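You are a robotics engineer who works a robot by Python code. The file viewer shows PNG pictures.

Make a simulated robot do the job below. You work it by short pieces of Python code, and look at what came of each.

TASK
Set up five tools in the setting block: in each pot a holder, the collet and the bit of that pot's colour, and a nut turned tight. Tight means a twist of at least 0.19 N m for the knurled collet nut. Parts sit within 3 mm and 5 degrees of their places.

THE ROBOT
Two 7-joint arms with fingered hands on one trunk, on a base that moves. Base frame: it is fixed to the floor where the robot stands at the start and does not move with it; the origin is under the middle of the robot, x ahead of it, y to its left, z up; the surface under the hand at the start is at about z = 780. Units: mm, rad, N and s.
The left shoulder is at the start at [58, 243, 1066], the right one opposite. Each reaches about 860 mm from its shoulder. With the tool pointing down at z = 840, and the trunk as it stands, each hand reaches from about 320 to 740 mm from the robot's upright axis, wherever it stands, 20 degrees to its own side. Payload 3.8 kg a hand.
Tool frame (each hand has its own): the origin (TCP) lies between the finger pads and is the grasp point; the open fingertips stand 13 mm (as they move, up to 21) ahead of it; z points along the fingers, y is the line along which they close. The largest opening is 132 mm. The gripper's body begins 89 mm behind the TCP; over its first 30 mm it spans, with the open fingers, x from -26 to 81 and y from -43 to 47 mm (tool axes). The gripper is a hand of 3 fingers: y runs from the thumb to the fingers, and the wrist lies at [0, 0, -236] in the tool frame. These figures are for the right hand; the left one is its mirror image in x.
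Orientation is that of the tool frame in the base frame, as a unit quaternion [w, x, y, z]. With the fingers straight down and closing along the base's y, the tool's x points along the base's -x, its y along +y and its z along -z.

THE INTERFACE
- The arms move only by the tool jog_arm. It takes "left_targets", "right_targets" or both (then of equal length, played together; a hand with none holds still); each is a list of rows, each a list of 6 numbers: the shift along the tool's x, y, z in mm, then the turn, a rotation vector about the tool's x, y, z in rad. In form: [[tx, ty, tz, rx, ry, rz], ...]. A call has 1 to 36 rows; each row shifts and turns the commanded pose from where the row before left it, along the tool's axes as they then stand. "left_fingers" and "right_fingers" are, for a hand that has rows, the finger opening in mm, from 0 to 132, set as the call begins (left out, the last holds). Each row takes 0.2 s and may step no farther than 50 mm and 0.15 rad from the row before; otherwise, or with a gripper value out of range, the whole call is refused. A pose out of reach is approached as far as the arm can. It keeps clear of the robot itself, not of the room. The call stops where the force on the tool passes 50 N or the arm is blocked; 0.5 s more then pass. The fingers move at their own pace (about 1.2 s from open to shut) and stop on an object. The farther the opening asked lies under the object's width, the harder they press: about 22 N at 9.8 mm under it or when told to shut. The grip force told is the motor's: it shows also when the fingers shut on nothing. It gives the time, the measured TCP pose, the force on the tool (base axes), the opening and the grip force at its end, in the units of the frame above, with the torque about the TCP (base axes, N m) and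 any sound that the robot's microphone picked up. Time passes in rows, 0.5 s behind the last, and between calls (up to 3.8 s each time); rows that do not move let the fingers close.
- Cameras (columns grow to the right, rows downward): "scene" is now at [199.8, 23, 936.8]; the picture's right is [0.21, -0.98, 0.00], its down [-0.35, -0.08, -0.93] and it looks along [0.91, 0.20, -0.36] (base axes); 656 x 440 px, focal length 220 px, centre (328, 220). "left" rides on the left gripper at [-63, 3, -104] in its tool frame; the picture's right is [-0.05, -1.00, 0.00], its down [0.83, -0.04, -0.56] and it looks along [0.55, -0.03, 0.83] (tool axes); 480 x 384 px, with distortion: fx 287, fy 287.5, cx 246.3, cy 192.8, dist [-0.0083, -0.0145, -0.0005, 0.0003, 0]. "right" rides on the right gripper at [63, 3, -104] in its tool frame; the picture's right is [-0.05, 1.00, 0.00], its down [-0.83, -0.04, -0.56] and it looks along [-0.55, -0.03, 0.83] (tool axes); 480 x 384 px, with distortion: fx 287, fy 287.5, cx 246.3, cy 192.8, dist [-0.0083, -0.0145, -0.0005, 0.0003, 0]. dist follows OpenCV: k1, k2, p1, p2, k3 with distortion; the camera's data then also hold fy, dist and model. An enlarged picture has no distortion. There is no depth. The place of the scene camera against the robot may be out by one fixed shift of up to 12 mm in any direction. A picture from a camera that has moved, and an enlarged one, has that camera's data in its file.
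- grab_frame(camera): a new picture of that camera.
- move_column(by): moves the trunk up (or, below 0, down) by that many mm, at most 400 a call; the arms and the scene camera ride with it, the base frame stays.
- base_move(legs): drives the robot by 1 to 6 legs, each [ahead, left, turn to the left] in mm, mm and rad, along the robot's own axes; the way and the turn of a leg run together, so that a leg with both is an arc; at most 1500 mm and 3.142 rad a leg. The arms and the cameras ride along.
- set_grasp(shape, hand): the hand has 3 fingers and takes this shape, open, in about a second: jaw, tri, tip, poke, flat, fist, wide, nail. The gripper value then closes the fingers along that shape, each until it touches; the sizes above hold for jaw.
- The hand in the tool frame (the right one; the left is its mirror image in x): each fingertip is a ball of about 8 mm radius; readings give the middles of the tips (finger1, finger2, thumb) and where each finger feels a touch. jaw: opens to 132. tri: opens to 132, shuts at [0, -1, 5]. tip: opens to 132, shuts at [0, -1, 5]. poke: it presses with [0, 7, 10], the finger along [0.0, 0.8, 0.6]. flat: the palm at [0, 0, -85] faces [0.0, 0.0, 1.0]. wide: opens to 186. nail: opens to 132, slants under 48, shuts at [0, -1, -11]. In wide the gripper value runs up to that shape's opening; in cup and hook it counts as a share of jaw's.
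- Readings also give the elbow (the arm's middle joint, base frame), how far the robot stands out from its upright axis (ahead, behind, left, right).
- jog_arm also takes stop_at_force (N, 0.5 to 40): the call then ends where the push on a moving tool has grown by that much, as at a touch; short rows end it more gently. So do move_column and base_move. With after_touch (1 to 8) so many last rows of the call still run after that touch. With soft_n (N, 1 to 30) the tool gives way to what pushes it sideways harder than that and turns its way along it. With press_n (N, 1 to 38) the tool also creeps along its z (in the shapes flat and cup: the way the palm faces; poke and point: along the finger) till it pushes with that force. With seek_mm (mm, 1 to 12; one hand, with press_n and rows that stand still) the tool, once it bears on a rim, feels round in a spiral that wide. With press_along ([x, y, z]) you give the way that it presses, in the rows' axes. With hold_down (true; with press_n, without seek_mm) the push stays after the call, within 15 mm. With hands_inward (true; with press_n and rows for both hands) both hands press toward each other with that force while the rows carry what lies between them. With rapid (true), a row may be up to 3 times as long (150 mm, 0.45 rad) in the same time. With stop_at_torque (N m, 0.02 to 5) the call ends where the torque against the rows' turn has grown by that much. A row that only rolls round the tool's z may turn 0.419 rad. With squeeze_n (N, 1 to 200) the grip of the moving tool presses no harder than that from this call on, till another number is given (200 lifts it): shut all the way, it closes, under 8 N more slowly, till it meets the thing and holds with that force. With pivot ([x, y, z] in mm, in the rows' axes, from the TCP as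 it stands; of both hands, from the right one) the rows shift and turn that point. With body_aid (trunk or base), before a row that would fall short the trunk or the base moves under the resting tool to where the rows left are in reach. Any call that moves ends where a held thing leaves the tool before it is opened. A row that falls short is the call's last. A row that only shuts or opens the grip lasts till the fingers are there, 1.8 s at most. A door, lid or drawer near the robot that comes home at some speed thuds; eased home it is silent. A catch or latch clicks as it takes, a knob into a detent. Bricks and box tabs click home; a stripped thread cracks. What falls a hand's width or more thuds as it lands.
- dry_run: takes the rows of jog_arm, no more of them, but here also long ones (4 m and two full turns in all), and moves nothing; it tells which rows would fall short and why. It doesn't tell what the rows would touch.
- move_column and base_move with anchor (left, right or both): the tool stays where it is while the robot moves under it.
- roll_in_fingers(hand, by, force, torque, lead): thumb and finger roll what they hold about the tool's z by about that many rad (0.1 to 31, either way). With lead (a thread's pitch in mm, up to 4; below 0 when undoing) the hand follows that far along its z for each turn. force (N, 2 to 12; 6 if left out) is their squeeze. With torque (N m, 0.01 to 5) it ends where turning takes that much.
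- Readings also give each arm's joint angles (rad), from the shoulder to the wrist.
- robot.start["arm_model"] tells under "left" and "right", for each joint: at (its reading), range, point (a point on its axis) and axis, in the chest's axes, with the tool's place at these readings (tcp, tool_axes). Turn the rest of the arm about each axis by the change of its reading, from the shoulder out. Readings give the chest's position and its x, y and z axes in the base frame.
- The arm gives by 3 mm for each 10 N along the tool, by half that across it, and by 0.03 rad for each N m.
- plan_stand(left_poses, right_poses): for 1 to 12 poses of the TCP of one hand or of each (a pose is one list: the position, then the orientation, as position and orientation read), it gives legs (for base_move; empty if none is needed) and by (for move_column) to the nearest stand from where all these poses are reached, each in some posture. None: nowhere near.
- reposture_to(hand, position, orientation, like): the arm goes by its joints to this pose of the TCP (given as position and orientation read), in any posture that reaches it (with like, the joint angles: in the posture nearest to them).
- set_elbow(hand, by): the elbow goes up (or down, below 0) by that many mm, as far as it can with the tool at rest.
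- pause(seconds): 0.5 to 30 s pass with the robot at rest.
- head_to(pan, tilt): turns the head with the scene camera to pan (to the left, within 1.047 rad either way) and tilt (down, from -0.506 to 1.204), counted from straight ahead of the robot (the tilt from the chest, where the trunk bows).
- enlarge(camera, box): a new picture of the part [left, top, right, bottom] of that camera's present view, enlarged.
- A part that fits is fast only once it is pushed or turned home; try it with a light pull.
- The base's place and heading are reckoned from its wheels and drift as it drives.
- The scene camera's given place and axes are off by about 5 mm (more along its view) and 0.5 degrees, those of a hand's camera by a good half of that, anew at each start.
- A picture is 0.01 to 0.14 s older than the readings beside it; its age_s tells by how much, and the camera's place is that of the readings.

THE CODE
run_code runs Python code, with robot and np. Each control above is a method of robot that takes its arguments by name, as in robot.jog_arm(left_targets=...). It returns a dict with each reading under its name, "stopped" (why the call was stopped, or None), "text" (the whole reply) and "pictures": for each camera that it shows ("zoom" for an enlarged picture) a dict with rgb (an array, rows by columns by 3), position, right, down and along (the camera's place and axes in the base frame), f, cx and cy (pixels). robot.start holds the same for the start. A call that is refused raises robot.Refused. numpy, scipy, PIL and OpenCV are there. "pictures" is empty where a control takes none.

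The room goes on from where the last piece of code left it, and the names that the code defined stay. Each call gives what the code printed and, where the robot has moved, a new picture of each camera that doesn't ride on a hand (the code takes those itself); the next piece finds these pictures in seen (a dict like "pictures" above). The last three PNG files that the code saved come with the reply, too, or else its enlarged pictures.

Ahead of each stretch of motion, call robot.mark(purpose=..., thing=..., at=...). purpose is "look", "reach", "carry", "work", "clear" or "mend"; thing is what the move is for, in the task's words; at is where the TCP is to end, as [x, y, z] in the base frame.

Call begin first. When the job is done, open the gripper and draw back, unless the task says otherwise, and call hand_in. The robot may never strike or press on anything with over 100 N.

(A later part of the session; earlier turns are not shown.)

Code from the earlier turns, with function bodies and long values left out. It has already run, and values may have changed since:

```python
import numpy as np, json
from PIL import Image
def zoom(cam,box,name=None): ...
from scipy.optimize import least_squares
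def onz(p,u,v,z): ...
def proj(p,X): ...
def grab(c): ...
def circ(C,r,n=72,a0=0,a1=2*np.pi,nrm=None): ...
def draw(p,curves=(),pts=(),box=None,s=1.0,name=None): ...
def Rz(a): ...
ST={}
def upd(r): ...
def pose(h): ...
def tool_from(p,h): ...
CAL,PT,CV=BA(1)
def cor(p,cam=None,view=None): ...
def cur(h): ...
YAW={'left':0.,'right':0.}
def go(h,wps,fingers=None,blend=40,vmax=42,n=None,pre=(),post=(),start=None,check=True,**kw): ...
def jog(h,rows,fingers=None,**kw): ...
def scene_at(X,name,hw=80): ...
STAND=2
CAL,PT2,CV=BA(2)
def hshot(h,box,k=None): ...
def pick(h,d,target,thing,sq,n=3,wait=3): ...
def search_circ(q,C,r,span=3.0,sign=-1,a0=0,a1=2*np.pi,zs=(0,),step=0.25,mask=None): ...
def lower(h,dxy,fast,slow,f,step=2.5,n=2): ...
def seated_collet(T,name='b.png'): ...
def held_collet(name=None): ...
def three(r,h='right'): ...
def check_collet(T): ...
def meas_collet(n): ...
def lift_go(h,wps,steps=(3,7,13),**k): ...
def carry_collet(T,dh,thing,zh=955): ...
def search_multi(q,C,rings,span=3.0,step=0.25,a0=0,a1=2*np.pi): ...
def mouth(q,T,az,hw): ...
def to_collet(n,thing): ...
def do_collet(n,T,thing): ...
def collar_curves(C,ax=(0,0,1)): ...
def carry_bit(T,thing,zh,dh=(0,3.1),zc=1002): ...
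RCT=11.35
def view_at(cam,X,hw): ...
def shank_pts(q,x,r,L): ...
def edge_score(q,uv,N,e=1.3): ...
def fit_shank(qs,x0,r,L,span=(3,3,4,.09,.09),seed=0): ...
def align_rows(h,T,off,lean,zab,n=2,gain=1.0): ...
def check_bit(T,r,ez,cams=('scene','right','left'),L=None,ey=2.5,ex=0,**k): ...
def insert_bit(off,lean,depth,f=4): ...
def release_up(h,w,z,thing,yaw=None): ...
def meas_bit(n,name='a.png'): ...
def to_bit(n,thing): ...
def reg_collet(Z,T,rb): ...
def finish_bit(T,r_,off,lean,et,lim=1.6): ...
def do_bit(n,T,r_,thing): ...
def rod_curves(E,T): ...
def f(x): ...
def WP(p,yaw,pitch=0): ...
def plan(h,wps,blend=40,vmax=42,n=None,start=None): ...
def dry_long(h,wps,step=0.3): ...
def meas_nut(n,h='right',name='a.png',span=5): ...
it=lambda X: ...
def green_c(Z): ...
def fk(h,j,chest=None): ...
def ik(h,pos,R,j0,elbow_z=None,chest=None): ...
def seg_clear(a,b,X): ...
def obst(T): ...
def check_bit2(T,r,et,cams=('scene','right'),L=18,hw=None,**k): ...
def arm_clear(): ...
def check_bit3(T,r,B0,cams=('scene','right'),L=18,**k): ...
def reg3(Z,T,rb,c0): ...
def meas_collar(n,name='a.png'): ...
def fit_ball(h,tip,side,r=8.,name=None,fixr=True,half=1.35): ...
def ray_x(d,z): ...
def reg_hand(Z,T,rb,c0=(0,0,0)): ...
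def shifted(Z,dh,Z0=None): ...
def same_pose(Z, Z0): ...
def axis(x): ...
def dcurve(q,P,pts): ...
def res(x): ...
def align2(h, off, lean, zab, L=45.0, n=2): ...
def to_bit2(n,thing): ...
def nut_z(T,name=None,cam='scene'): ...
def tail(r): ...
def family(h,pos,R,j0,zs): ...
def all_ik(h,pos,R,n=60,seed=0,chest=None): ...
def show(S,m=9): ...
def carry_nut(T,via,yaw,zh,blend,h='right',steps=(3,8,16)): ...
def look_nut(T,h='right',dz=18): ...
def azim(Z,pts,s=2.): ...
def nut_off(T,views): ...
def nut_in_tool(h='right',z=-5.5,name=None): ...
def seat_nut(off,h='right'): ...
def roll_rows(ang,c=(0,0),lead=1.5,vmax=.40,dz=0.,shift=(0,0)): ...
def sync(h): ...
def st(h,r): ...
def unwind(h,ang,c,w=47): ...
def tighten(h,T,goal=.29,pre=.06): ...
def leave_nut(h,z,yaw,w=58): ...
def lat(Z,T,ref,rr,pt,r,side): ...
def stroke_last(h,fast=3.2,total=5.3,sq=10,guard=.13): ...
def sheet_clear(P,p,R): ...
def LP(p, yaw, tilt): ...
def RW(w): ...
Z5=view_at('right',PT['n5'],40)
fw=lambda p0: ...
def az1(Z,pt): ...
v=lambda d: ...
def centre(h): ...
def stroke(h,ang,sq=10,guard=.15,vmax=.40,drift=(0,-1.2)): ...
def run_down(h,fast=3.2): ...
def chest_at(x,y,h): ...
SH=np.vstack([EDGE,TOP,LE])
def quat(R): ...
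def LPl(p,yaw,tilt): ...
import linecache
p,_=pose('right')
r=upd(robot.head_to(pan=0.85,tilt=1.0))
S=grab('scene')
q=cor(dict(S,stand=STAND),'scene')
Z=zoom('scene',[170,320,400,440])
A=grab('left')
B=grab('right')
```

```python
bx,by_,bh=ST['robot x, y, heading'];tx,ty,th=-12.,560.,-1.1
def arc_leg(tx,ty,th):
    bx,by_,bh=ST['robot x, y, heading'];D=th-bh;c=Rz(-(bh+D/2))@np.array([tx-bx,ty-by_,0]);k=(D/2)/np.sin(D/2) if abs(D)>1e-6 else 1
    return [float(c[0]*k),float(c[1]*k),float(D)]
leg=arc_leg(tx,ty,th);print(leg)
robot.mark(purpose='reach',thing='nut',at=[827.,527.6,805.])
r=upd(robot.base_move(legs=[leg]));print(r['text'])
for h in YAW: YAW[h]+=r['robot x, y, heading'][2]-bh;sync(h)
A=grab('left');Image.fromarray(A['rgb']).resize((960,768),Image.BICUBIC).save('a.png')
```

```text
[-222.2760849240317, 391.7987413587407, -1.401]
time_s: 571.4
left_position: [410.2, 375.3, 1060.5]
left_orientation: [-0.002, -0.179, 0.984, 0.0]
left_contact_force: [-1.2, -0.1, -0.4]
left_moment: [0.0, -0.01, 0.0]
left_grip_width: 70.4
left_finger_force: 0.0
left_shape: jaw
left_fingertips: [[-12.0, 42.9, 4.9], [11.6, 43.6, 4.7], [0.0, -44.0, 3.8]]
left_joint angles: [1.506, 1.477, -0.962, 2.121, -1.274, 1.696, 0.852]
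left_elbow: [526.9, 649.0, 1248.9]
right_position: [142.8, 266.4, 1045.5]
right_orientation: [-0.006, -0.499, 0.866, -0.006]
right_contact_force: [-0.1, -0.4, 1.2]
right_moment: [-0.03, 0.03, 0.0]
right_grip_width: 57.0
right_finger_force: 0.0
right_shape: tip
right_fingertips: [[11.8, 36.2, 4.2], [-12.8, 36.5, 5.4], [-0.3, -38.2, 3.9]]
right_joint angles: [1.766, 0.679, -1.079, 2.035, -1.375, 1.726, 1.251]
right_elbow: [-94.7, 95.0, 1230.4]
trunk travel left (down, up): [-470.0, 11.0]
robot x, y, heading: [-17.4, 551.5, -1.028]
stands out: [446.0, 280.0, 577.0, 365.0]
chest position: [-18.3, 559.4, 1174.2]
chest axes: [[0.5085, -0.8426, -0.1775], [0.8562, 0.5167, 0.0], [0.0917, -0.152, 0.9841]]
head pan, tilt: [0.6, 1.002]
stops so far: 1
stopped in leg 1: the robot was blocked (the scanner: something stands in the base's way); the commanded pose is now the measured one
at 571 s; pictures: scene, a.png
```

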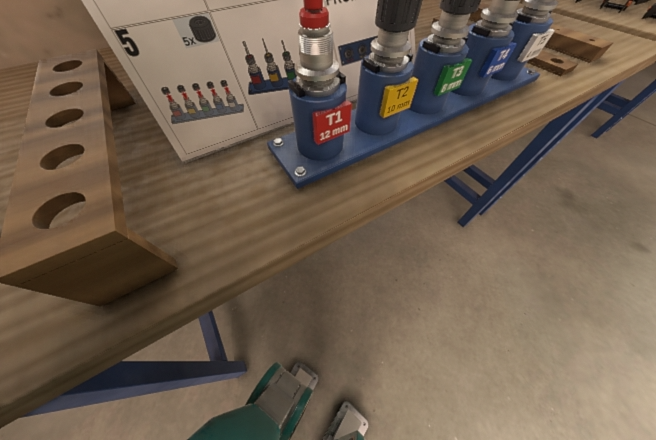

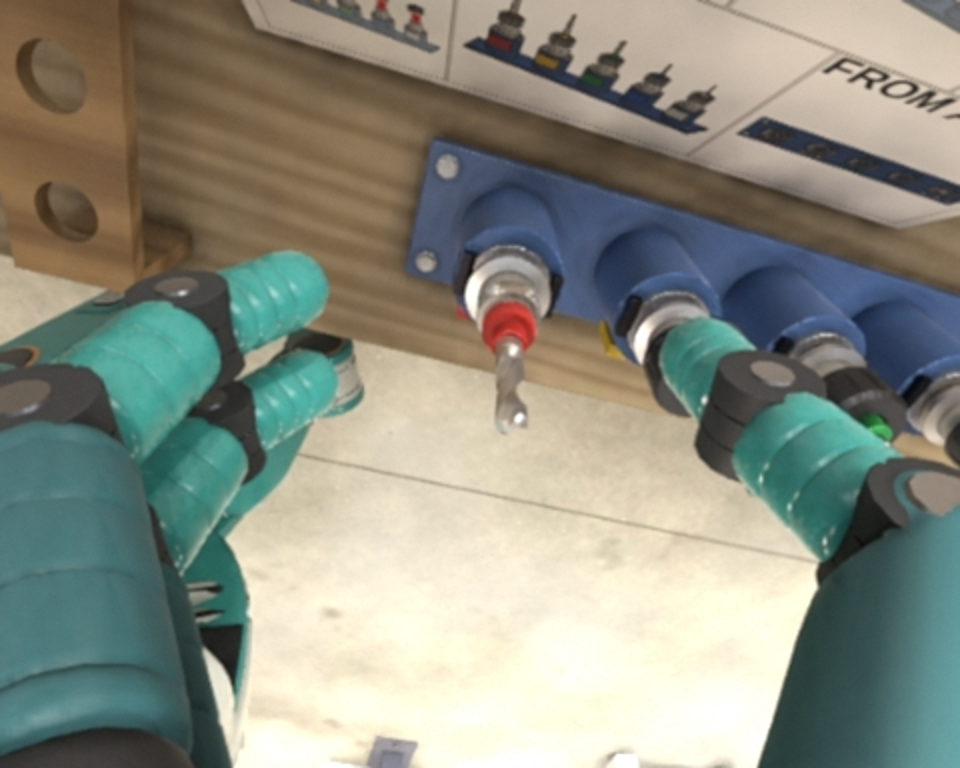

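```python
print({k:np.round(v,4).tolist() for k,v in CAL.items()})
STAND=3;CAL['s3']=CAL['s2'].copy()
A=dict(grab('left'),stand=3,cam='left');q=cor(A)
cur_=[circ(PT['C1'],RCT,24),circ(PT['C1']+[0,0,11.3],7.7,20),circ(PT['C3']+[0,0,11.3],7.7,20),circ(np.r_[PT['H1'][:2],860],15,24),circ(np.r_[PT['H2'][:2],860],15,24)]
draw(q,cur_,pts=[[399,508,789],[449,91,789]],s=2.5,name='a.png')
S=dict(grab('scene'),stand=3,cam='scene');draw(cor(S),cur_+[circ(PT['T%d'%i],33,40) for i in range(1,6)]+[circ(np.r_[PT['H%d'%i][:2],860],15,24) for i in(3,4,5)],pts=[[399,508,789]],s=2,name='b.png')
```

```text
{'left': [-1.5409, -0.1258, -0.5082, -0.0008, -0.0064, 0.0041], 'right': [-1.5292, 1.7518, 1.3111, -0.0015, -0.0013, -0.0016], 'scene': [-2.4605, -1.0475, 9.0557, 0.001, -0.0082, -0.002], 'shift': [3.8276, 5.637, -2.3819], 'vL0': [0.2505, 0.6972, 0.4834, 0.0003, -0.0004, -0.0006], 'vL1': [-0.7233, -0.2962, -0.845, 0.0009, 0.0015, 0.0001], 'vL2': [0.317, -0.0984, 0.1204, -0.0008, -0.0006, -0.0008], 'vL3': [-0.1462, -0.2409, 0.1643, -0.0002, 0.0002, 0.0001], 'vL5': [0.3201, 0.2312, 0.0599, 0.0004, -0.0004, -0.0003], 'vR0': [1.2283, 0.0125, 0.103, -0.0002, -0.001, 0.0003], 'vR1': [-0.7241, -0.268, 0.4231, -0.001, 0.0013, -0.0006], 'vR2': [-0.276, -0.0027, -0.1278, 0.0006, -0.0002, 0.0003], 'vR3': [-0.1109, 0.2525, 0.0531, 0.0004, 0.0002, -0.0004], 'vR8': [-0.0655, -0.3319, -0.4758, -0.0005, 0.0001, 0.0006], 'vS2': [0.454, 0.5098, 0.0449, -0.0005, 0.0008, -0.0007], 'vS3': [-0.4, -0.627, 0.4859, 0.0005, -0.0022, 0.0003], 'vS4': [0.1518, -0.14, -0.1147, -0.0004, 0.0001, 0.0005], 'vS5': [-0.2578, -0.0114, -0.1473, -0.0, 0.0004, 0.0003], 'vS8': [0.1198, 0.3476, -0.2951, 0.0001, 0.0003, 0.0003], 's0': [-1.2198, -0.0487, -0.0005], 's1': [-0.1685, -0.2968, -0.0009], 's2': [0.0, 0.0, 0.0], 'block':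 [367.846, 143.7086, 871.0865, 0.1158, 95.1389], 'rT': [16.3251], 'rn': [9.403], 'rH': [12.8095], 'zn': [810.3184], 'zH': [904.4881], 'hP': [46.0903], 'H1': [287.2519, 567.7336], 'H2': [354.8648, 575.6491], 'n1': [506.5487, -17.2805], 'n2': [619.3602, 25.0077], 'n3': [697.9975, 100.0736], 'n4': [596.5307, -360.6621], 'n5': [827.1157, 527.5899]}
at 571 s; pictures: a.png, b.png
```

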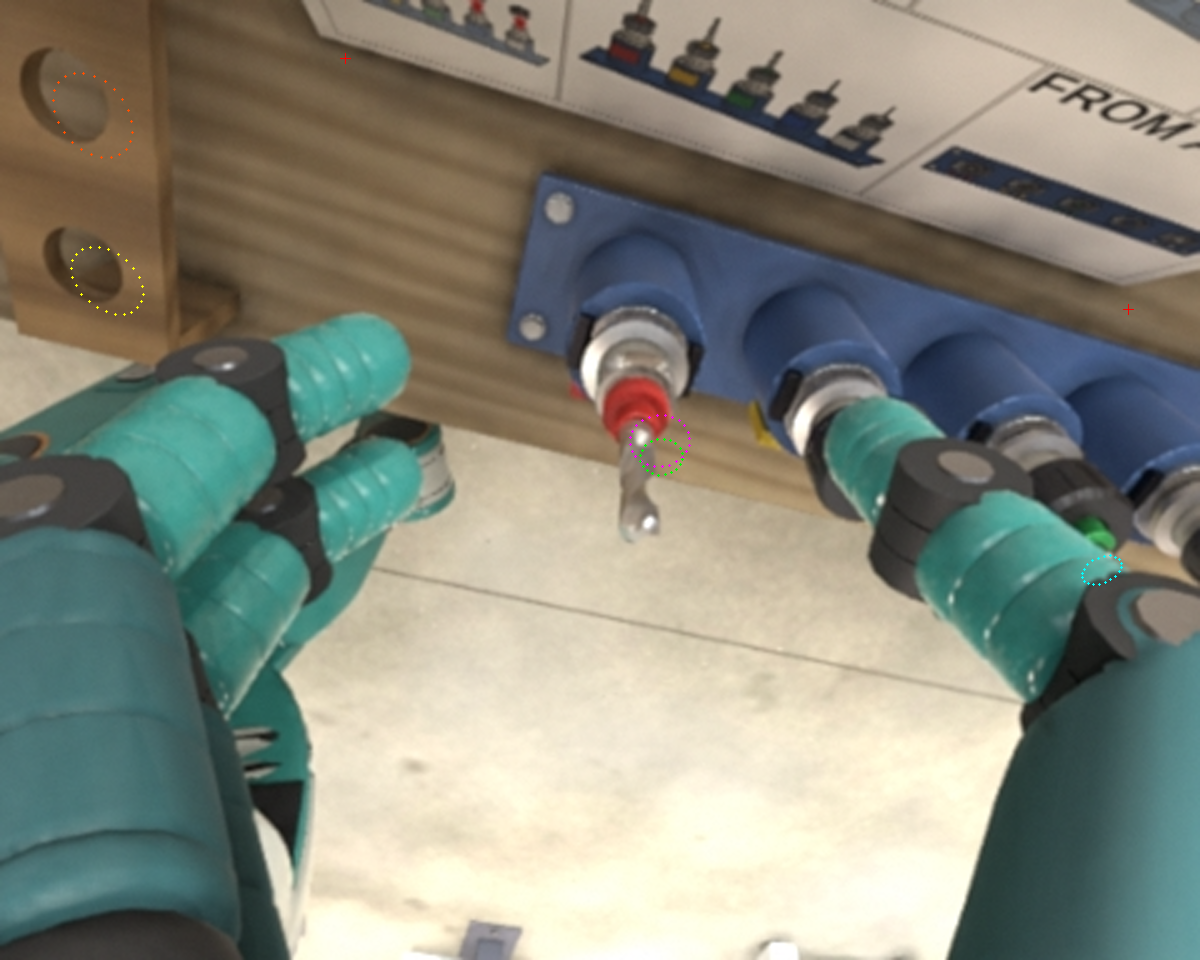

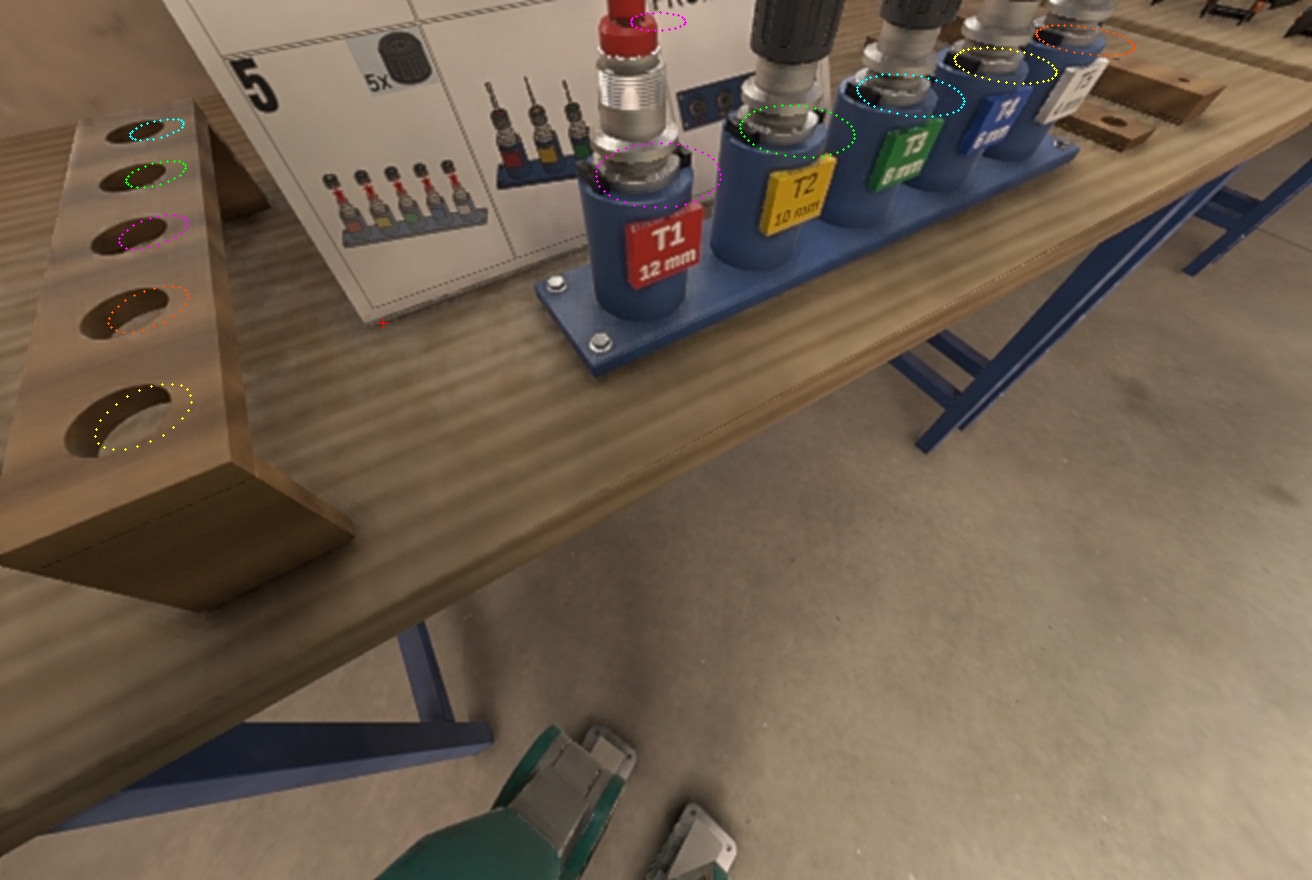

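```python
PT0={k:np.array(v,float) for k,v in PT.items()};SH0=SH.copy()
obs=[(np.r_[PT['H1'][:2],860],(83,264)),(np.r_[PT['H2'][:2],860],(65,95)),([399,508,789],(321,38)),([449,91,789],(1120,283)),(PT['C3']+[0,0,11.3],(1098,535)),(PT['C1']+[0,0,11.3],(637,425))]
def TF(x,X):X=np.array(X,float);c=np.array([346,333,0.]);return (X-c)@Rz(x[2]).T+c+[x[0],x[1],0]
so=least_squares(lambda x:np.concatenate([proj(q,TF(x,X))[0]*2.5-u for X,u in obs]),[0,0,0],x_scale=[1,1,.003]);print(so.x.round(4).tolist(),so.fun.round(1))
for k in PT: PT[k]=TF(so.x,PT0[k])
SH=TF(so.x,SH0);print(PT['C1'],PT['n5'],SH[-1])
Z=view_at('left',PT['C1']-[0,0,10],50);draw(cor(Z),[circ(PT['C1'],RCT,30),circ(PT['C1']+[0,0,11.3],7.7,20),circ(PT['P1'],15.9,30)],s=1.5,name='a.png')
jl=np.array(ST['left_joint angles']);print('shoulder',fk('left',jl)[2][1])
for yaw,tl in((2.4,.2),(2.4,.3),(2.7,.25),(2.1,.25)):
    w=LPl([*PT['n5'][:2],805],yaw,tl);R=RW(w)
    for ez in(1040,1100,1160):
        j,e,P=ik('left',np.array(w[:3]),R,np.array([1.3,.9,-1,.9,-1.6,1.3,0.]),elbow_z=ez);print(yaw,tl,ez,'e %.1f'%e,j.round(2),P[3].round(0),P[5].round(0),np.round(sheet_clear(P,np.array(w[:3]),R)))
```

```text
[7.695, 12.153, 0.0182] [-1.7  0.8 -4.4 -0.  -1.7 -2.8  5.4 -3.4  0.4  6.4  2.7  4.2]
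[353.55 344.86 930.98] [831.18 548.48 810.32] [ 549.2   538.75 1050.  ]
shoulder [ 207.03  645.21 1185.  ]
2.4 0.2 1040 e 0.0 [ 0.77  0.93  0.63  0.59 -2.78  1.47  1.03] [ 502.  634. 1044.] [ 796.  580. 1037.] [ 85. 251.]
2.4 0.2 1100 e 0.0 [ 0.76  1.26 -0.59  0.59 -1.61  1.18  1.25] [ 521.  677. 1100.] [ 796.  580. 1037.] [125. 251.]
2.4 0.2 1160 e 0.0 [ 1.24  1.34 -2.02  0.6  -0.5   0.89  1.06] [ 530.  643. 1158.] [ 796.  580. 1037.] [127. 251.]
2.4 0.3 1040 e 0.0 [ 0.53  1.06  0.22  0.79 -2.21  1.32  1.24] [ 498.  697. 1041.] [ 780.  596. 1031.] [132. 238.]
2.4 0.3 1100 e 0.0 [ 0.58  1.32 -0.5   0.79 -1.58  1.05  1.33] [ 515.  717. 1100.] [ 780.  596. 1031.] [150. 238.]
2.4 0.3 1160 e 0.0 [ 1.    1.47 -1.5   0.81 -0.89  0.79  1.22] [ 528.  693. 1159.] [ 780.  596. 1031.] [151. 238.]
2.7 0.25 1040 e 0.0 [ 0.58  1.04  0.2   0.78 -2.33  1.37  1.57] [ 500.  683. 1041.] [ 778.  573. 1034.] [117. 232.]
2.7 0.25 1100 e 0.0 [ 0.64  1.3  -0.53  0.79 -1.7   1.11  1.71] [ 517.  704. 1100.] [ 778.  573. 1034.] [136. 232.]
2.7 0.25 1160 e 0.0 [ 1.05  1.44 -1.53  0.81 -1.05  0.84  1.64] [ 529.  681. 1160.] [ 778.  573. 1034.] [140. 232.]
2.1 0.25 1040 e 0.1 [ 0.79  0.93  0.76  0.53 -2.81  1.46  0.65] [ 505.  634. 1051.] [ 802.  599. 1034.] [ 89. 260.]
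2.1 0.25 1100 e 0.0 [ 0.76  1.26 -0.6   0.52 -1.48  1.16  0.85] [ 521.  677. 1100.] [ 802.  599. 1034.] [130. 260.]
2.1 0.25 1160 e 0.1 [ 1.26  1.3  -2.27  0.53 -0.11  0.92  0.58] [ 530.  637. 1153.] [ 802.  599. 1034.] [125. 260.]
at 571 s; pictures: a.png
```

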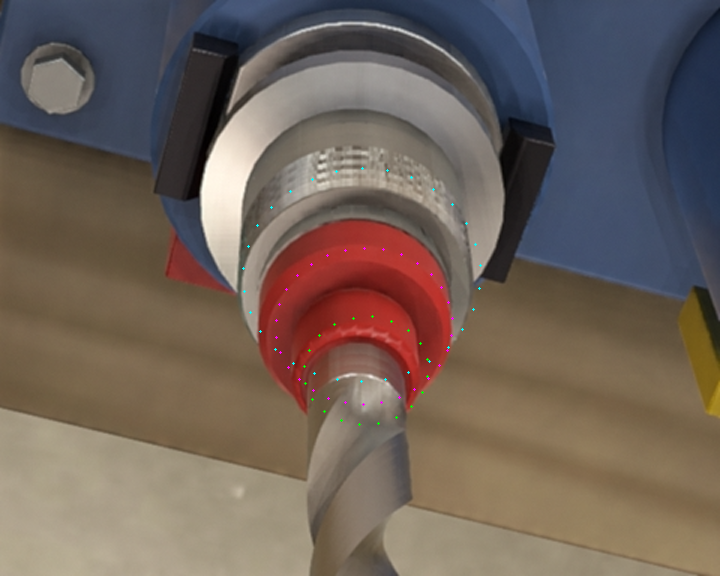

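```python
q5=cor(Z5);Wl=TF(so.x,[onz(q5,0/1.5,338/1.5,781.5),onz(q5,245/1.5,525/1.5,781.5)]);print('wall base',Wl.round(0))
u=(Wl[1]-Wl[0])[:2];u/=np.linalg.norm(u);print('nut to wall',np.cross(u,(PT['n5']-Wl[0])[:2]),u)
print(YAW,cur('left')[0])
Y5=2.7;T5=.27;R5=RW(LPl([0,0,0],Y5,T5));Gp5=PT['n5']-[0,0,10.5]-R5@np.array([0,.6,5.]);print(Gp5,R5.round(2))
wl=[LPl([430,560,1075],1.1,0),LPl([560,680,1075],1.8,.1),LPl([720,640,985],2.45,T5),LPl([Gp5[0]-22,Gp5[1]+12,890],Y5,T5),LPl(Gp5-R5[:,2]*34,Y5,T5)]
rows,X=plan('left',wl,blend=[50,60,50,22],vmax=44);j=jl.copy()
for x_ in X:
    R=RW(x_);j,e,P=ik('left',x_[:3],R,j);print(x_[:4].round(1),'e %.1f'%e,j.round(2),P[3].round(0),np.round(sheet_clear(P,x_[:3],R)))
print(robot.dry_run(left_targets=rows)['text'][:400])
```

```text
wall base [[899. 533. 782.]
 [883. 657. 782.]]
nut to wall 65.29953073693913 [-0.13  0.99]
{'left': np.float64(0.35988445021871923), 'right': np.float64(-5.237659152063221)} [ 409.78  375.09 1060.77]
[830.24 549.59 804.64] [[ 0.87 -0.43  0.24]
 [-0.41 -0.9  -0.11]
 [ 0.27 -0.   -0.96]]
[ 411.4  390.2 1061.9    0.4] e 0.0 [ 1.5   1.53 -0.95  2.15 -1.25  1.69  0.9 ] [ 523.  665. 1255.] [230. 158.]
[ 415.   423.  1064.4    0.6] e 0.0 [ 1.48  1.66 -0.94  2.23 -1.21  1.65  0.99] [ 515.  703. 1266.] [247. 150.]
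[ 418.6  455.7 1067.     0.7] e 0.0 [ 1.46  1.79 -0.94  2.3  -1.16  1.61  1.05] [ 501.  742. 1279.] [264. 142.]
[ 422.2  488.5 1069.5    0.8] e 0.0 [ 1.45  1.94 -0.95  2.36 -1.12  1.57  1.1 ] [ 480.  782. 1293.] [277. 129.]
[ 426.2  521.  1072.     0.9] e 0.0 [ 1.45  2.09 -0.98  2.4  -1.08  1.53  1.12] [ 452.  819. 1305.] [285. 119.]
[ 435.4  550.9 1073.8    1.1] e 0.0 [ 1.45  2.23 -1.03  2.41 -1.06  1.5   1.11] [ 421.  851. 1314.] [284. 112.]
[ 451.4  577.4 1074.8    1.2] e 0.0 [ 1.45  2.35 -1.09  2.4  -1.05  1.48  1.09] [ 392.  874. 1320.] [282. 106.]
[ 473.9  600.5 1075.     1.3] e 0.0 [ 1.44  2.44 -1.16  2.34 -1.06  1.45  1.07] [ 369.  889. 1323.] [281. 100.]
[ 498.1  622.8 1075.     1.5] e 0.0 [ 1.43  2.5  -1.23  2.27 -1.07  1.43  1.06] [ 354.  898. 1324.] [283. 102.]
[ 522.3  644.8 1074.8    1.6] e 0.0 [ 1.42  2.53 -1.29  2.19 -1.08  1.41  1.06] [ 343.  903. 1325.] [290. 112.]
[ 547.8  661.3 1071.4    1.7] e 0.0 [ 1.41  2.54 -1.34  2.11 -1.08  1.38  1.08] [ 342.  903. 1326.] [294. 124.]
[ 575.3  669.4 1063.1    1.9] e 0.0 [ 1.39  2.52 -1.39  2.03 -1.1   1.33  1.13] [ 349.  899. 1326.] [293. 134.]
[ 604.8  668.5 1049.7    2. ] e 0.0 [ 1.37  2.46 -1.43  1.95 -1.12  1.25  1.21] [ 364.  891. 1325.] [284. 141.]
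[ 635.7  661.1 1032.4    2.1] e 0.0 [ 1.35  2.39 -1.47  1.88 -1.14  1.17  1.32] [ 383.  880. 1321.] [271. 150.]
[ 666.5  653.4 1015.1    2.2] e 0.0 [ 1.33  2.32 -1.51  1.8  -1.16  1.09  1.42] [ 403.  867. 1316.] [260. 164.]
[698.1 644.3 996.4   2.4] e 0.0 [ 1.31  2.24 -1.55  1.71 -1.16  1.01  1.51] [ 424.  851. 1309.] [250. 180.]
[729.7 628.7 972.4   2.5] e 0.0 [ 1.29  2.13 -1.58  1.6  -1.17  0.94  1.62] [ 449.  829. 1296.] [237. 193.]
[756.1 607.9 946.1   2.6] e 0.0 [ 1.27  2.   -1.6   1.49 -1.18  0.9   1.7 ] [ 474.  802. 1280.] [223. 200.]
[781.  585.8 919.3   2.6] e 0.0 [ 1.26  1.87 -1.61  1.35 -1.19  0.88  1.77] [ 496.  771. 1259.] [208. 207.]
[804.9 564.8 890.8   2.7] e 0.0 [ 1.24  1.73 -1.62  1.19 -1.17  0.86  1.8 ] [ 514.  737. 1235.] [191. 216.]
[818.3 555.7 851.6   2.7] e 0.0 [ 1.17  1.61 -1.62  1.05 -1.11  0.81  1.76] [ 524.  712. 1207.] [170. 218.]
[822.  553.5 837.4   2.7] e 0.0 [ 1.14  1.57 -1.62  1.   -1.08  0.8   1.73] [ 526.  704. 1196.] [163. 220.]
every row is in reach
left fingertips at the last pose, as now bent (base frame): [[794.0, 519.0, 829.0], [815.0, 509.0, 835.0], [842.0, 593.0, 833.0]]
at 571 s; pictures: scene
```

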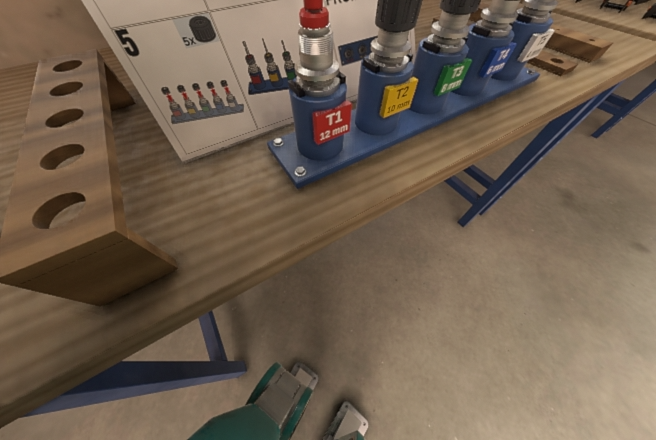

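```python
wl=[LPl([450,420,1112],.75,0),LPl([610,560,1118],1.6,.1),LPl([745,595,1020],2.3,T5),LPl([Gp5[0]-22,Gp5[1]+12,890],Y5,T5),LPl(Gp5-R5[:,2]*34,Y5,T5)]
rows,X=plan('left',wl,blend=[30,60,50,22],vmax=44);j=jl.copy()
def tips_clear(p,R,w=50):
    H=[p+R@np.array([x,y,z]) for x in(-20,20) for y in(-w,0,w) for z in(13,-40)]+[p+R@np.array([-95,0,-95])]
    return min(np.linalg.norm(SH-h_,axis=1).min() for h_ in H)
for x_ in X:
    R=RW(x_);j,e,P=ik('left',x_[:3],R,j);print(x_[:4].round(1),'e %.1f'%e,j.round(2),P[3].round(0),np.round(sheet_clear(P,x_[:3],R)),'tips %.0f'%tips_clear(x_[:3],R))
print(robot.dry_run(left_targets=rows)['text'][:400])
```

```text
[ 416.   382.  1068.6    0.4] e 0.0 [ 1.52  1.51 -0.95  2.11 -1.25  1.71  0.88] [ 523.  657. 1255.] [229. 155.] tips 122
[ 429.4  397.  1085.7    0.5] e 0.0 [ 1.53  1.57 -0.94  2.1  -1.21  1.73  0.96] [ 520.  676. 1264.] [244. 143.] tips 103
[ 443.5  412.4 1101.7    0.7] e 0.0 [ 1.54  1.64 -0.93  2.08 -1.18  1.76  1.02] [ 515.  696. 1272.] [258. 133.] tips 89
[ 462.   430.3 1111.3    0.8] e 0.0 [ 1.54  1.72 -0.93  2.06 -1.16  1.76  1.06] [ 508.  720. 1278.] [271. 119.] tips 74
[ 485.7  451.2 1113.3    0.9] e 0.0 [ 1.51  1.81 -0.94  2.04 -1.15  1.73  1.07] [ 497.  748. 1285.] [281.  99.] tips 57
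[ 510.   472.5 1114.3    1.1] e 0.0 [ 1.49  1.91 -0.97  2.01 -1.15  1.69  1.08] [ 485.  773. 1291.] [287.  80.] tips 52
[ 534.4  493.8 1115.2    1.2] e 0.0 [ 1.46  1.98 -1.    1.97 -1.14  1.66  1.08] [ 472.  794. 1296.] [292.  68.] tips 53
[ 558.7  515.1 1116.1    1.3] e 0.0 [ 1.44  2.05 -1.03  1.92 -1.13  1.64  1.08] [ 461.  809. 1301.] [296.  66.] tips 54
[ 583.1  535.3 1115.5    1.5] e 0.0 [ 1.42  2.1  -1.07  1.85 -1.13  1.61  1.1 ] [ 452.  820. 1304.] [300.  74.] tips 56
[ 607.6  551.5 1110.     1.6] e 0.0 [ 1.4   2.12 -1.11  1.79 -1.13  1.57  1.12] [ 446.  826. 1306.] [300.  85.] tips 49
[ 632.   563.6 1099.5    1.7] e 0.0 [ 1.38  2.14 -1.15  1.74 -1.14  1.51  1.16] [ 444.  829. 1307.] [297. 100.] tips 52
[ 656.2  571.9 1084.4    1.8] e 0.0 [ 1.35  2.14 -1.2   1.69 -1.15  1.43  1.21] [ 444.  829. 1306.] [290. 117.] tips 68
[ 680.3  578.2 1066.9    2. ] e 0.0 [ 1.32  2.13 -1.25  1.64 -1.15  1.34  1.27] [ 447.  826. 1305.] [282. 138.] tips 87
[ 704.5  584.5 1049.4    2.1] e 0.0 [ 1.3   2.11 -1.3   1.58 -1.15  1.25  1.33] [ 451.  822. 1302.] [275. 161.] tips 111
[ 728.3  589.  1029.4    2.2] e 0.0 [ 1.27  2.08 -1.35  1.52 -1.14  1.16  1.4 ] [ 458.  816. 1297.] [268. 183.] tips 129
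[ 751.1  588.7 1002.3    2.3] e 0.0 [ 1.24  2.02 -1.39  1.45 -1.14  1.08  1.48] [ 470.  804. 1288.] [255. 200.] tips 150
[771.  581.2 966.5   2.5] e 0.0 [ 1.2   1.93 -1.43  1.38 -1.16  1.    1.6 ] [ 486.  785. 1272.] [234. 209.] tips 175
[789.1 571.7 929.3   2.6] e 0.0 [ 1.17  1.83 -1.46  1.29 -1.19  0.94  1.71] [ 501.  763. 1253.] [212. 214.] tips 179
[806.5 562.4 891.6   2.7] e 0.0 [ 1.14  1.72 -1.49  1.17 -1.2   0.89  1.8 ] [ 514.  738. 1229.] [190. 217.] tips 194
[818.3 555.6 851.5   2.7] e 0.0 [ 1.09  1.61 -1.5   1.05 -1.16  0.84  1.77] [ 523.  716. 1201.] [170. 218.] tips 218
[822.  553.5 837.4   2.7] e 0.0 [ 1.07  1.57 -1.49  1.   -1.14  0.83  1.75] [ 525.  709. 1190.] [162. 220.] tips 228
every row is in reach
left fingertips at the last pose, as now bent (base frame): [[794.0, 519.0, 828.0], [815.0, 509.0, 835.0], [842.0, 593.0, 833.0]]
at 571 s; pictures: scene
```

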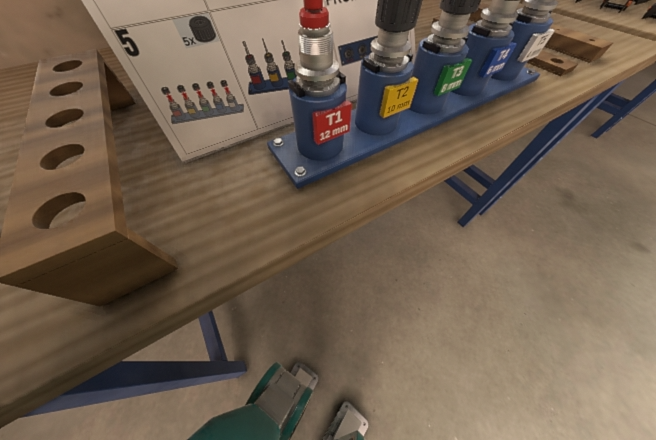

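```python
robot.mark(purpose='reach',thing='nut',at=[float(x) for x in Gp5])
r=upd(robot.set_grasp(shape='tip',hand='left'))
r=go('left',wl,blend=[30,60,50,22],vmax=44,fingers=58);st('left',r)
P=fk('left',np.array(r['left_joint angles']))[2];print(np.round(sheet_clear(P,*pose('left'))))
d=meas_nut('n5','left',span=9)
Image.fromarray(grab('left')['rgb']).resize((960,768)).save('b.png')
ims=[]
for tip,side in(([-12,36.6,5],1),([12,36.6,5],1),([0,-38.7,4],-1)):
    ct,rr,im=fit_ball('left',tip,side,r=8 if side>0 else 9.5);print(tip,ct)
```

```text
left t 576.9 pos [820.7 552.3 836.6] yaw 2.702 lean [0.241, -0.111] F [-0.1, -0.1, 0.5] M [-0.01, 0.03, -0.01] w 57.6 gf 0.0 stopped None
   | stops so far: 1
    j [1.068, 1.578, -1.485, 1.007, -1.148, 0.827, 1.756] elbow [526.2, 708.2, 1188.9]
[164. 221.]
nut [824.9  546.41 810.32] [-6.29 -2.07  0.  ] r 9.45 score 0.91 in tool [-1.67  5.58 26.83] [-1.97  5.57 26.2 ]
[-12, 36.6, 5] [-12.44  38.79   5.  ]
[12, 36.6, 5] [11.43 39.3   5.  ]
[0, -38.7, 4] [ -0.35 -37.63   4.  ]
at 577 s; pictures: scene, a.png, b.png
```

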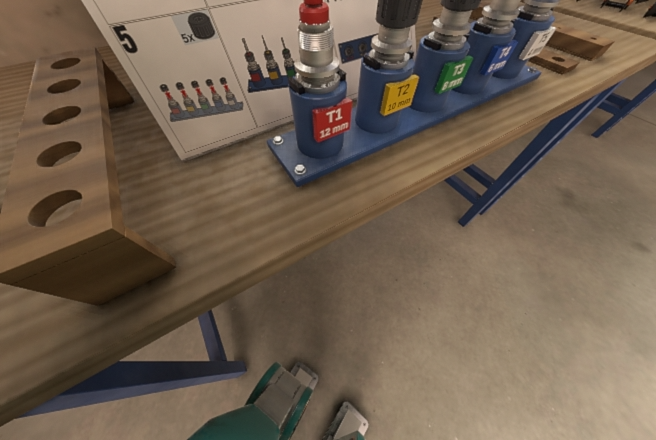

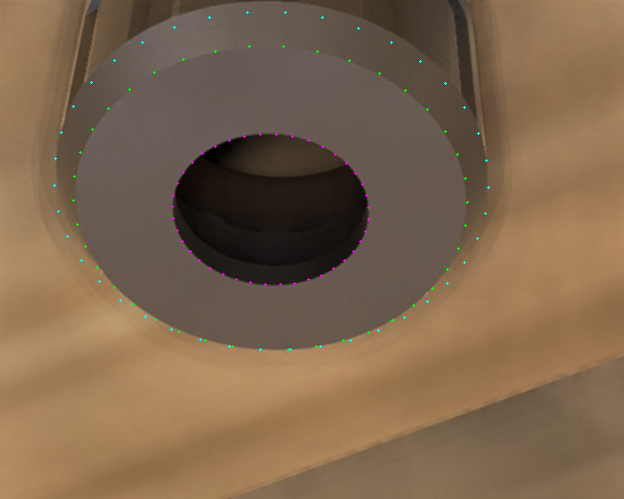

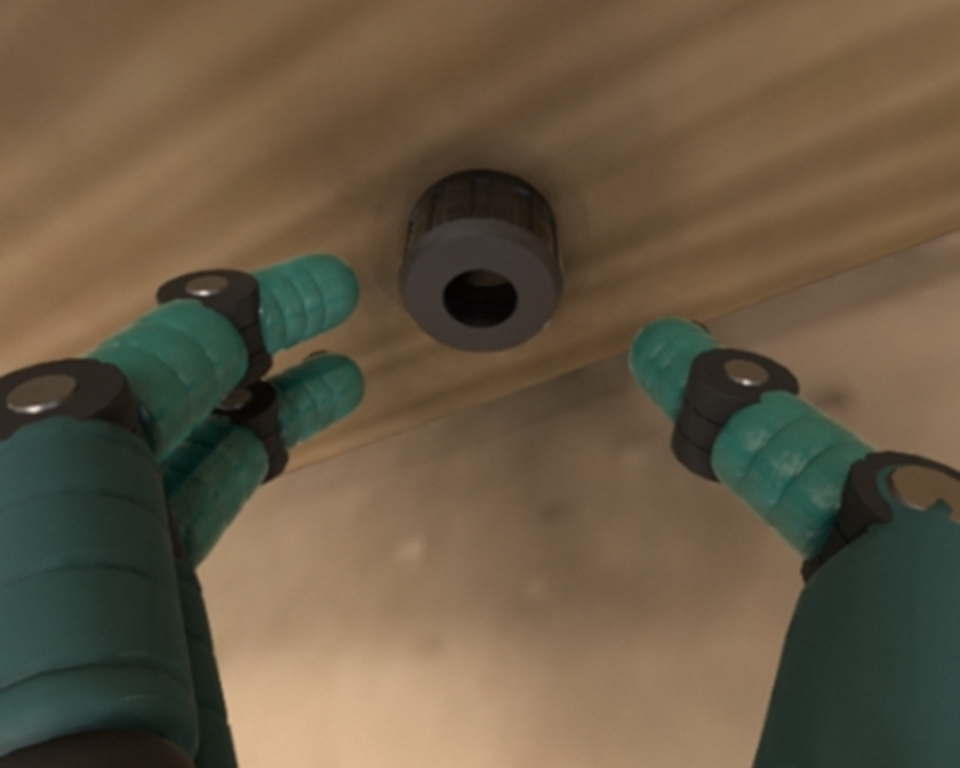

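```python
r=pick('left',[-1.67,5.58,27.2],[1.8,2.5,-5.1],'nut',10,n=3,wait=4);print(three(r,'left'))
P=fk('left',np.array(r['left_joint angles']))[2];print(np.round(sheet_clear(P,*pose('left'))))
tP,RP=cur('left');Zh=view_at('left',tP,80);qh=cor(Zh);t,R=tool_from(Zh,'left');C0=t+R@np.array([1.8,2.5,-5.1])
C,s=search_multi(qh,C0,[(9.5,0,0),(18.9,0,0)],span=4,step=.25);NT5=R.T@(C-t);print('nut top in tool',NT5,s);AX5=RP.T@[0,0,1.];print(AX5)
draw(qh,[circ(C,9.55,40),circ(C,18.9,40),circ(C-[0,0,3],21,40),circ(C-[0,0,28],21,40)],s=1.8,name='a.png')
```

```text
left t 577.8 pos [825.2 549.4 803.9] yaw 2.700 lean [0.241, -0.111] F [-0.5, 0.3, 0.4] M [0.01, 0.0, 0.01] w 57.6 gf 0.0 stopped None
   | stops so far: 1
left t 579.9 pos [825.1 549.1 803.9] yaw 2.700 lean [0.241, -0.111] F [-0.5, 1.3, -0.7] M [0.03, -0.01, -0.05] w 35.4 gf 7.8 stopped None
   | left_touch: [[-8.2, 20.9, 5.5], [9.8, 21.4, 5.2], [1.6, -18.6, 3.9]]
   | stops so far: 1
[[-11.6, 25.1, 4.9], [12.1, 27.1, 4.9], [0.0, -26.1, 4.3]]
True
[143. 223.]
nut top in tool [ 2.32  3.63 -4.96] 0.9453252
[ 0.27 -0.   -0.96]
at 580 s; pictures: scene, a.png
```

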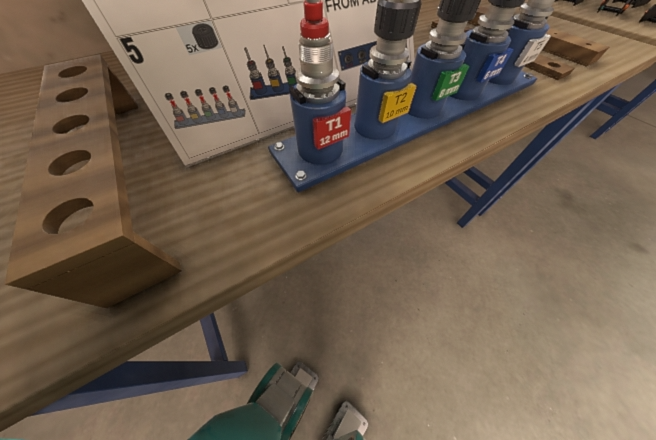

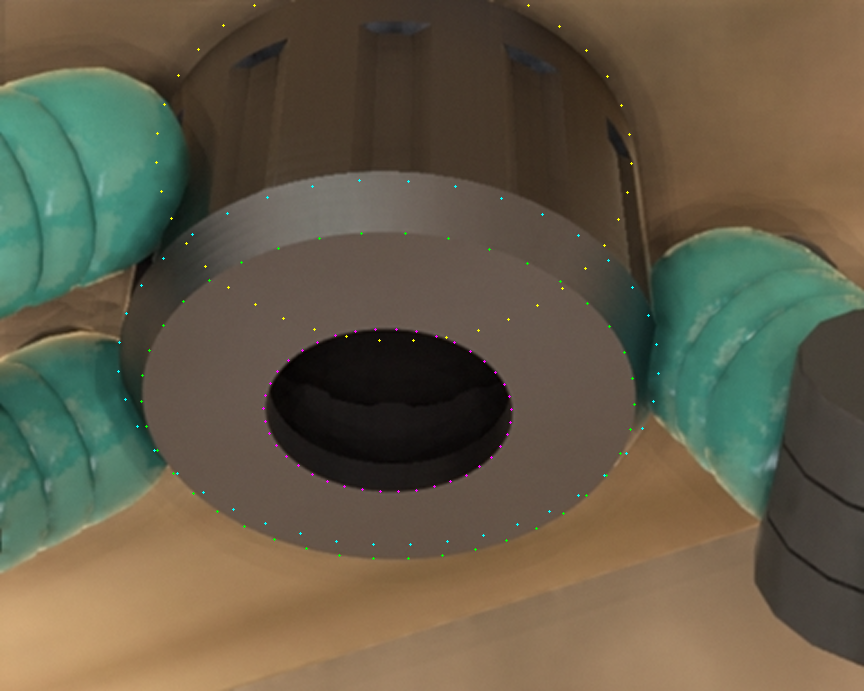

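```python
for k in('C1','P1','T1'):PT[k][:2]=[351.4,343.3]
Y1=1.3;R1=RW(LPl([0,0,0],Y1,T5));NT=np.array([2.8,1.7,-5.]);G1=np.r_[PT['C1'][:2],1007]-R1@NT;print(G1)
fw=lambda p0:[LPl([p0[0]-12,p0[1]+10,900],Y5,T5),LPl([740,595,1050],2.35,T5),LPl([610,560,1132],2.0,T5),LPl([470,440,1120],1.6,T5),LPl([G1[0],G1[1],1062],Y1,T5),LPl(G1,Y1,T5)]
p0,R0_=cur('left');rows,X=plan('left',fw(p0),blend=[22,50,60,50,14],vmax=44);j=np.array(ST['left_joint angles']);m=[]
for x_ in X:
    R=RW(x_);j,e,P=ik('left',x_[:3],R,j);nb=x_[:3]+R@NT-[0,0,29]
    m.append((*sheet_clear(P,x_[:3],R),tips_clear(x_[:3],R,40),np.linalg.norm(SH-nb,axis=1).min()-21))
print(np.min(m,0).round(0),j.round(2),P[3].round(0))
if np.min(m)>35:
    robot.mark(purpose='carry',thing='nut',at=[float(G1[0]),float(G1[1]),933.])
    r=lift_go('left',fw,steps=(3,8,16),blend=[22,50,60,50,14],vmax=44);st('left',r);print(r['left_fingertips'])
    r=upd(robot.head_to(pan=0.6,tilt=0.55))
    t,R=cur('left');Zs=view_at('scene',PT['C1']+[0,0,35],100);Image.fromarray(Zs['rgb']).resize((1312,880),Image.BICUBIC).save('b.png')
    Za=view_at('left',t+R@np.array([0,0,25]),120);Image.fromarray(Za['rgb']).resize((960,768),Image.BICUBIC).save('a.png')
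```

```text
[ 353.4   344.16 1001.43]
[153.  78.  57.  36.] [ 1.4   1.48 -1.07  2.34 -1.51  1.27  1.96] [ 525.  661. 1239.]
left t 585.0 pos [ 353.7  344.5 1002.4] yaw 1.301 lean [-0.068, -0.261] F [-0.5, 1.2, -0.7] M [0.03, -0.01, 0.03] w 35.4 gf 10.3 stopped None
   | left_touch: [[-7.6, 19.9, 6.5], [9.6, 22.2, 5.4], [2.4, -19.0, 3.8]]
   | stops so far: 1
    j [1.407, 1.501, -1.066, 2.349, -1.504, 1.267, 1.96] elbow [524.7, 664.2, 1239.6]
[[-12.3, 24.9, 5.1], [12.1, 27.1, 4.9], [-0.1, -24.8, 3.6]]
at 586 s; pictures: scene, b.png, a.png
```

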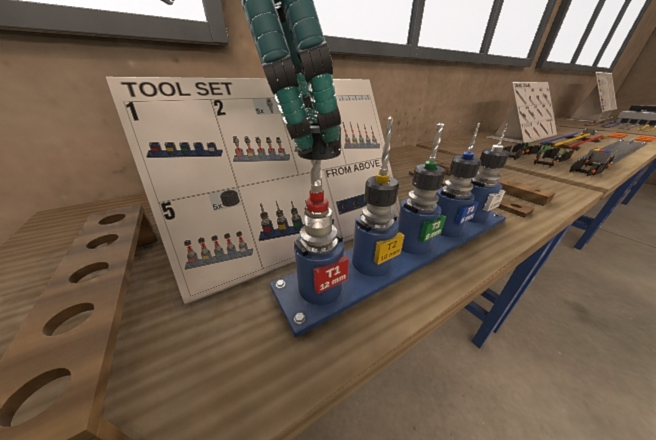

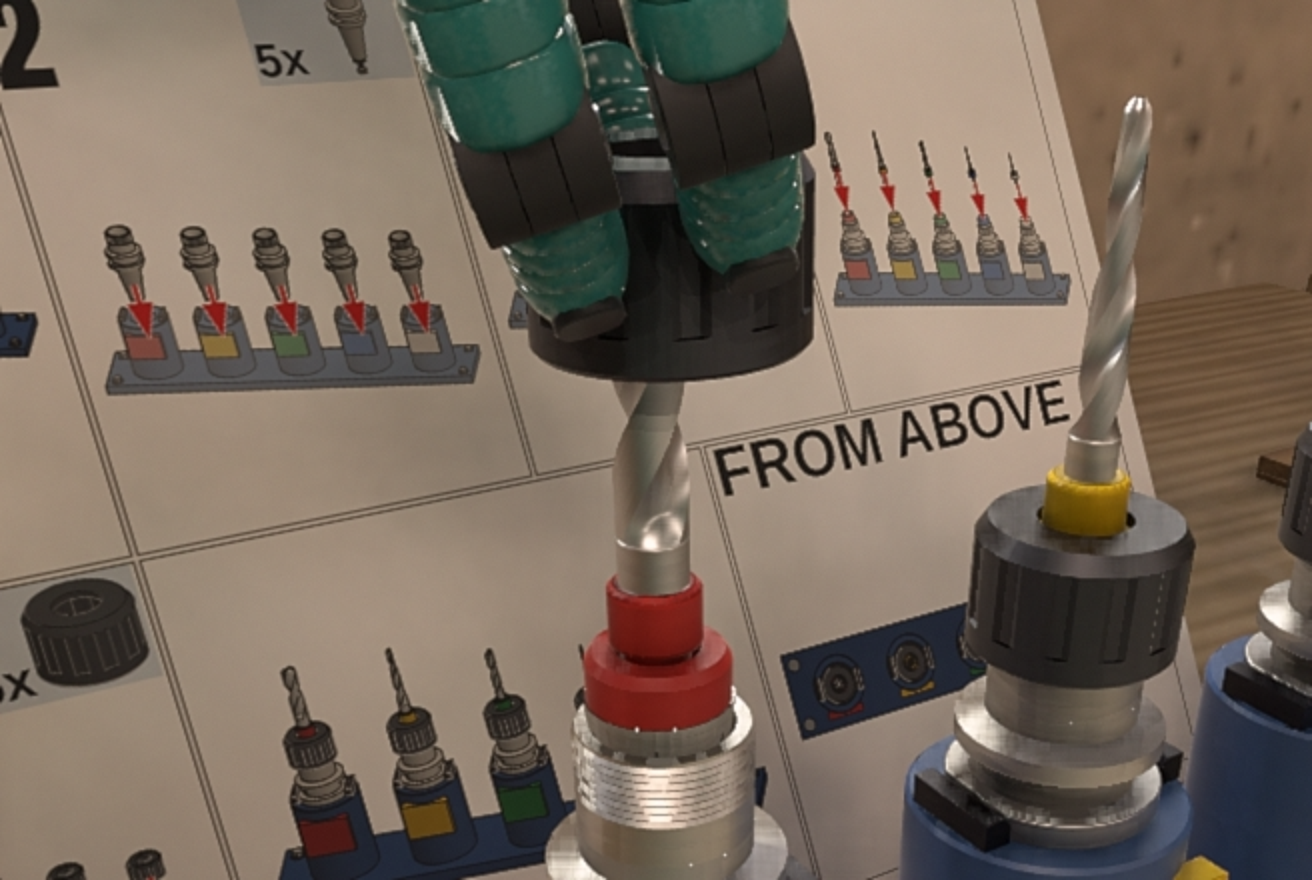

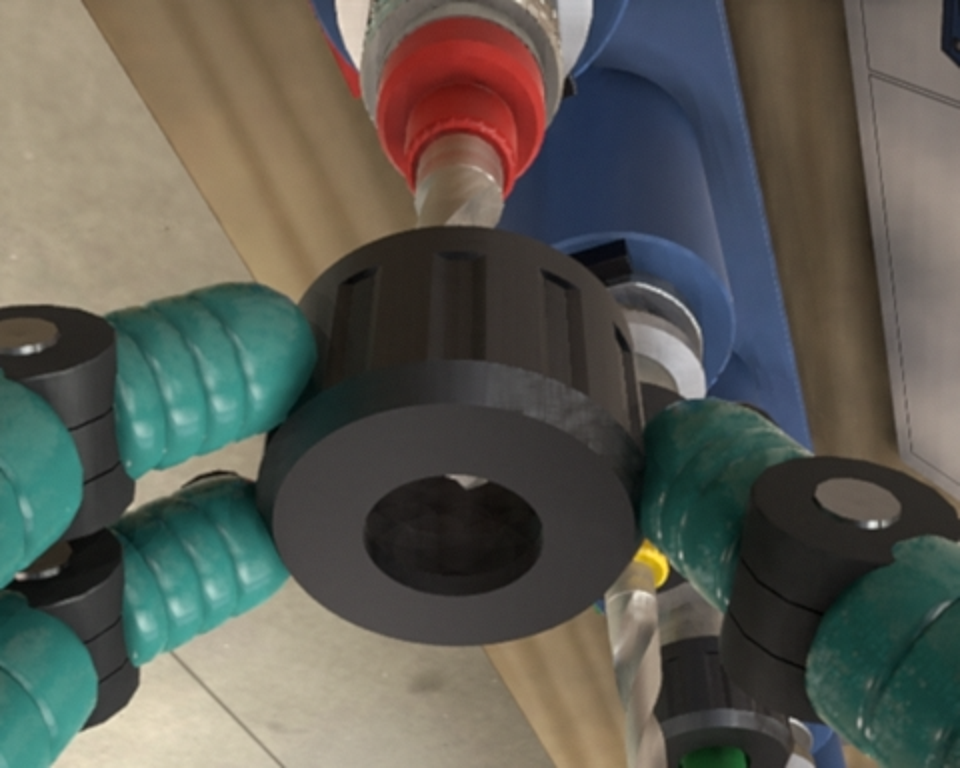

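```python
off=nut_off('C1',[(Zs,[(585,680),(733,672)],[(528,335),(814,322)]),(Za,[(376,105),(545,112)],[(366,533),(542,537)])]);print(off)
off=nut_off('C1',[(Zs,[(616,570),(691,566)],[(528,335),(814,322)]),(Za,[(405,140),(517,143)],[(272,520),(635,525)])]);print(off)
```

```text
lateral [-3.41  0.64] [[0.36, 0.93], [0.97, -0.26]]
[-0.28 -3.54]
lateral [-3.77  0.38] [[0.36, 0.93], [0.97, -0.25]]
[-0.6  -3.81]
at 586 s; pictures: none, as the robot has not moved
```

```python
R=cur('left')[1];v=lambda d:np.r_[R.T@np.array(d,float),0,0,0].tolist()
r=jog('left',[v([.4,3.6,-2]),v([0,0,-12]),v([0,0,-15]),v([0,0,-15]),v([0,0,-8])],stop_at_force=4);st('left',r)
t,R=cur('left');Zs=view_at('scene',PT['C1']+[0,0,4],60);Image.fromarray(Zs['rgb']).resize((1312,880),Image.BICUBIC).save('b.png')
Za=view_at('left',t+R@np.array([0,0,12]),110);Image.fromarray(Za['rgb']).resize((960,768),Image.BICUBIC).save('a.png')
P=fk('left',np.array(r['left_joint angles']))[2];print(np.round(sheet_clear(P,*pose('left'))))
```

```text
left t 588.8 pos [354.2 348.4 950.6] yaw 1.299 lean [-0.071, -0.26] F [0.3, 0.2, -1.5] M [-0.01, 0.02, 0.04] w 35.4 gf 9.8 stopped None
   | left_touch: [[-7.1, 20.6, 5.6], [9.6, 22.0, 4.6], [2.6, -19.3, 4.5]]
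   | stops so far: 1
    j [1.293, 1.47, -1.122, 2.367, -1.663, 1.19, 1.99] elbow [527.3, 662.7, 1218.2]
[174. 208.]
at 589 s; pictures: scene, b.png, a.png
```

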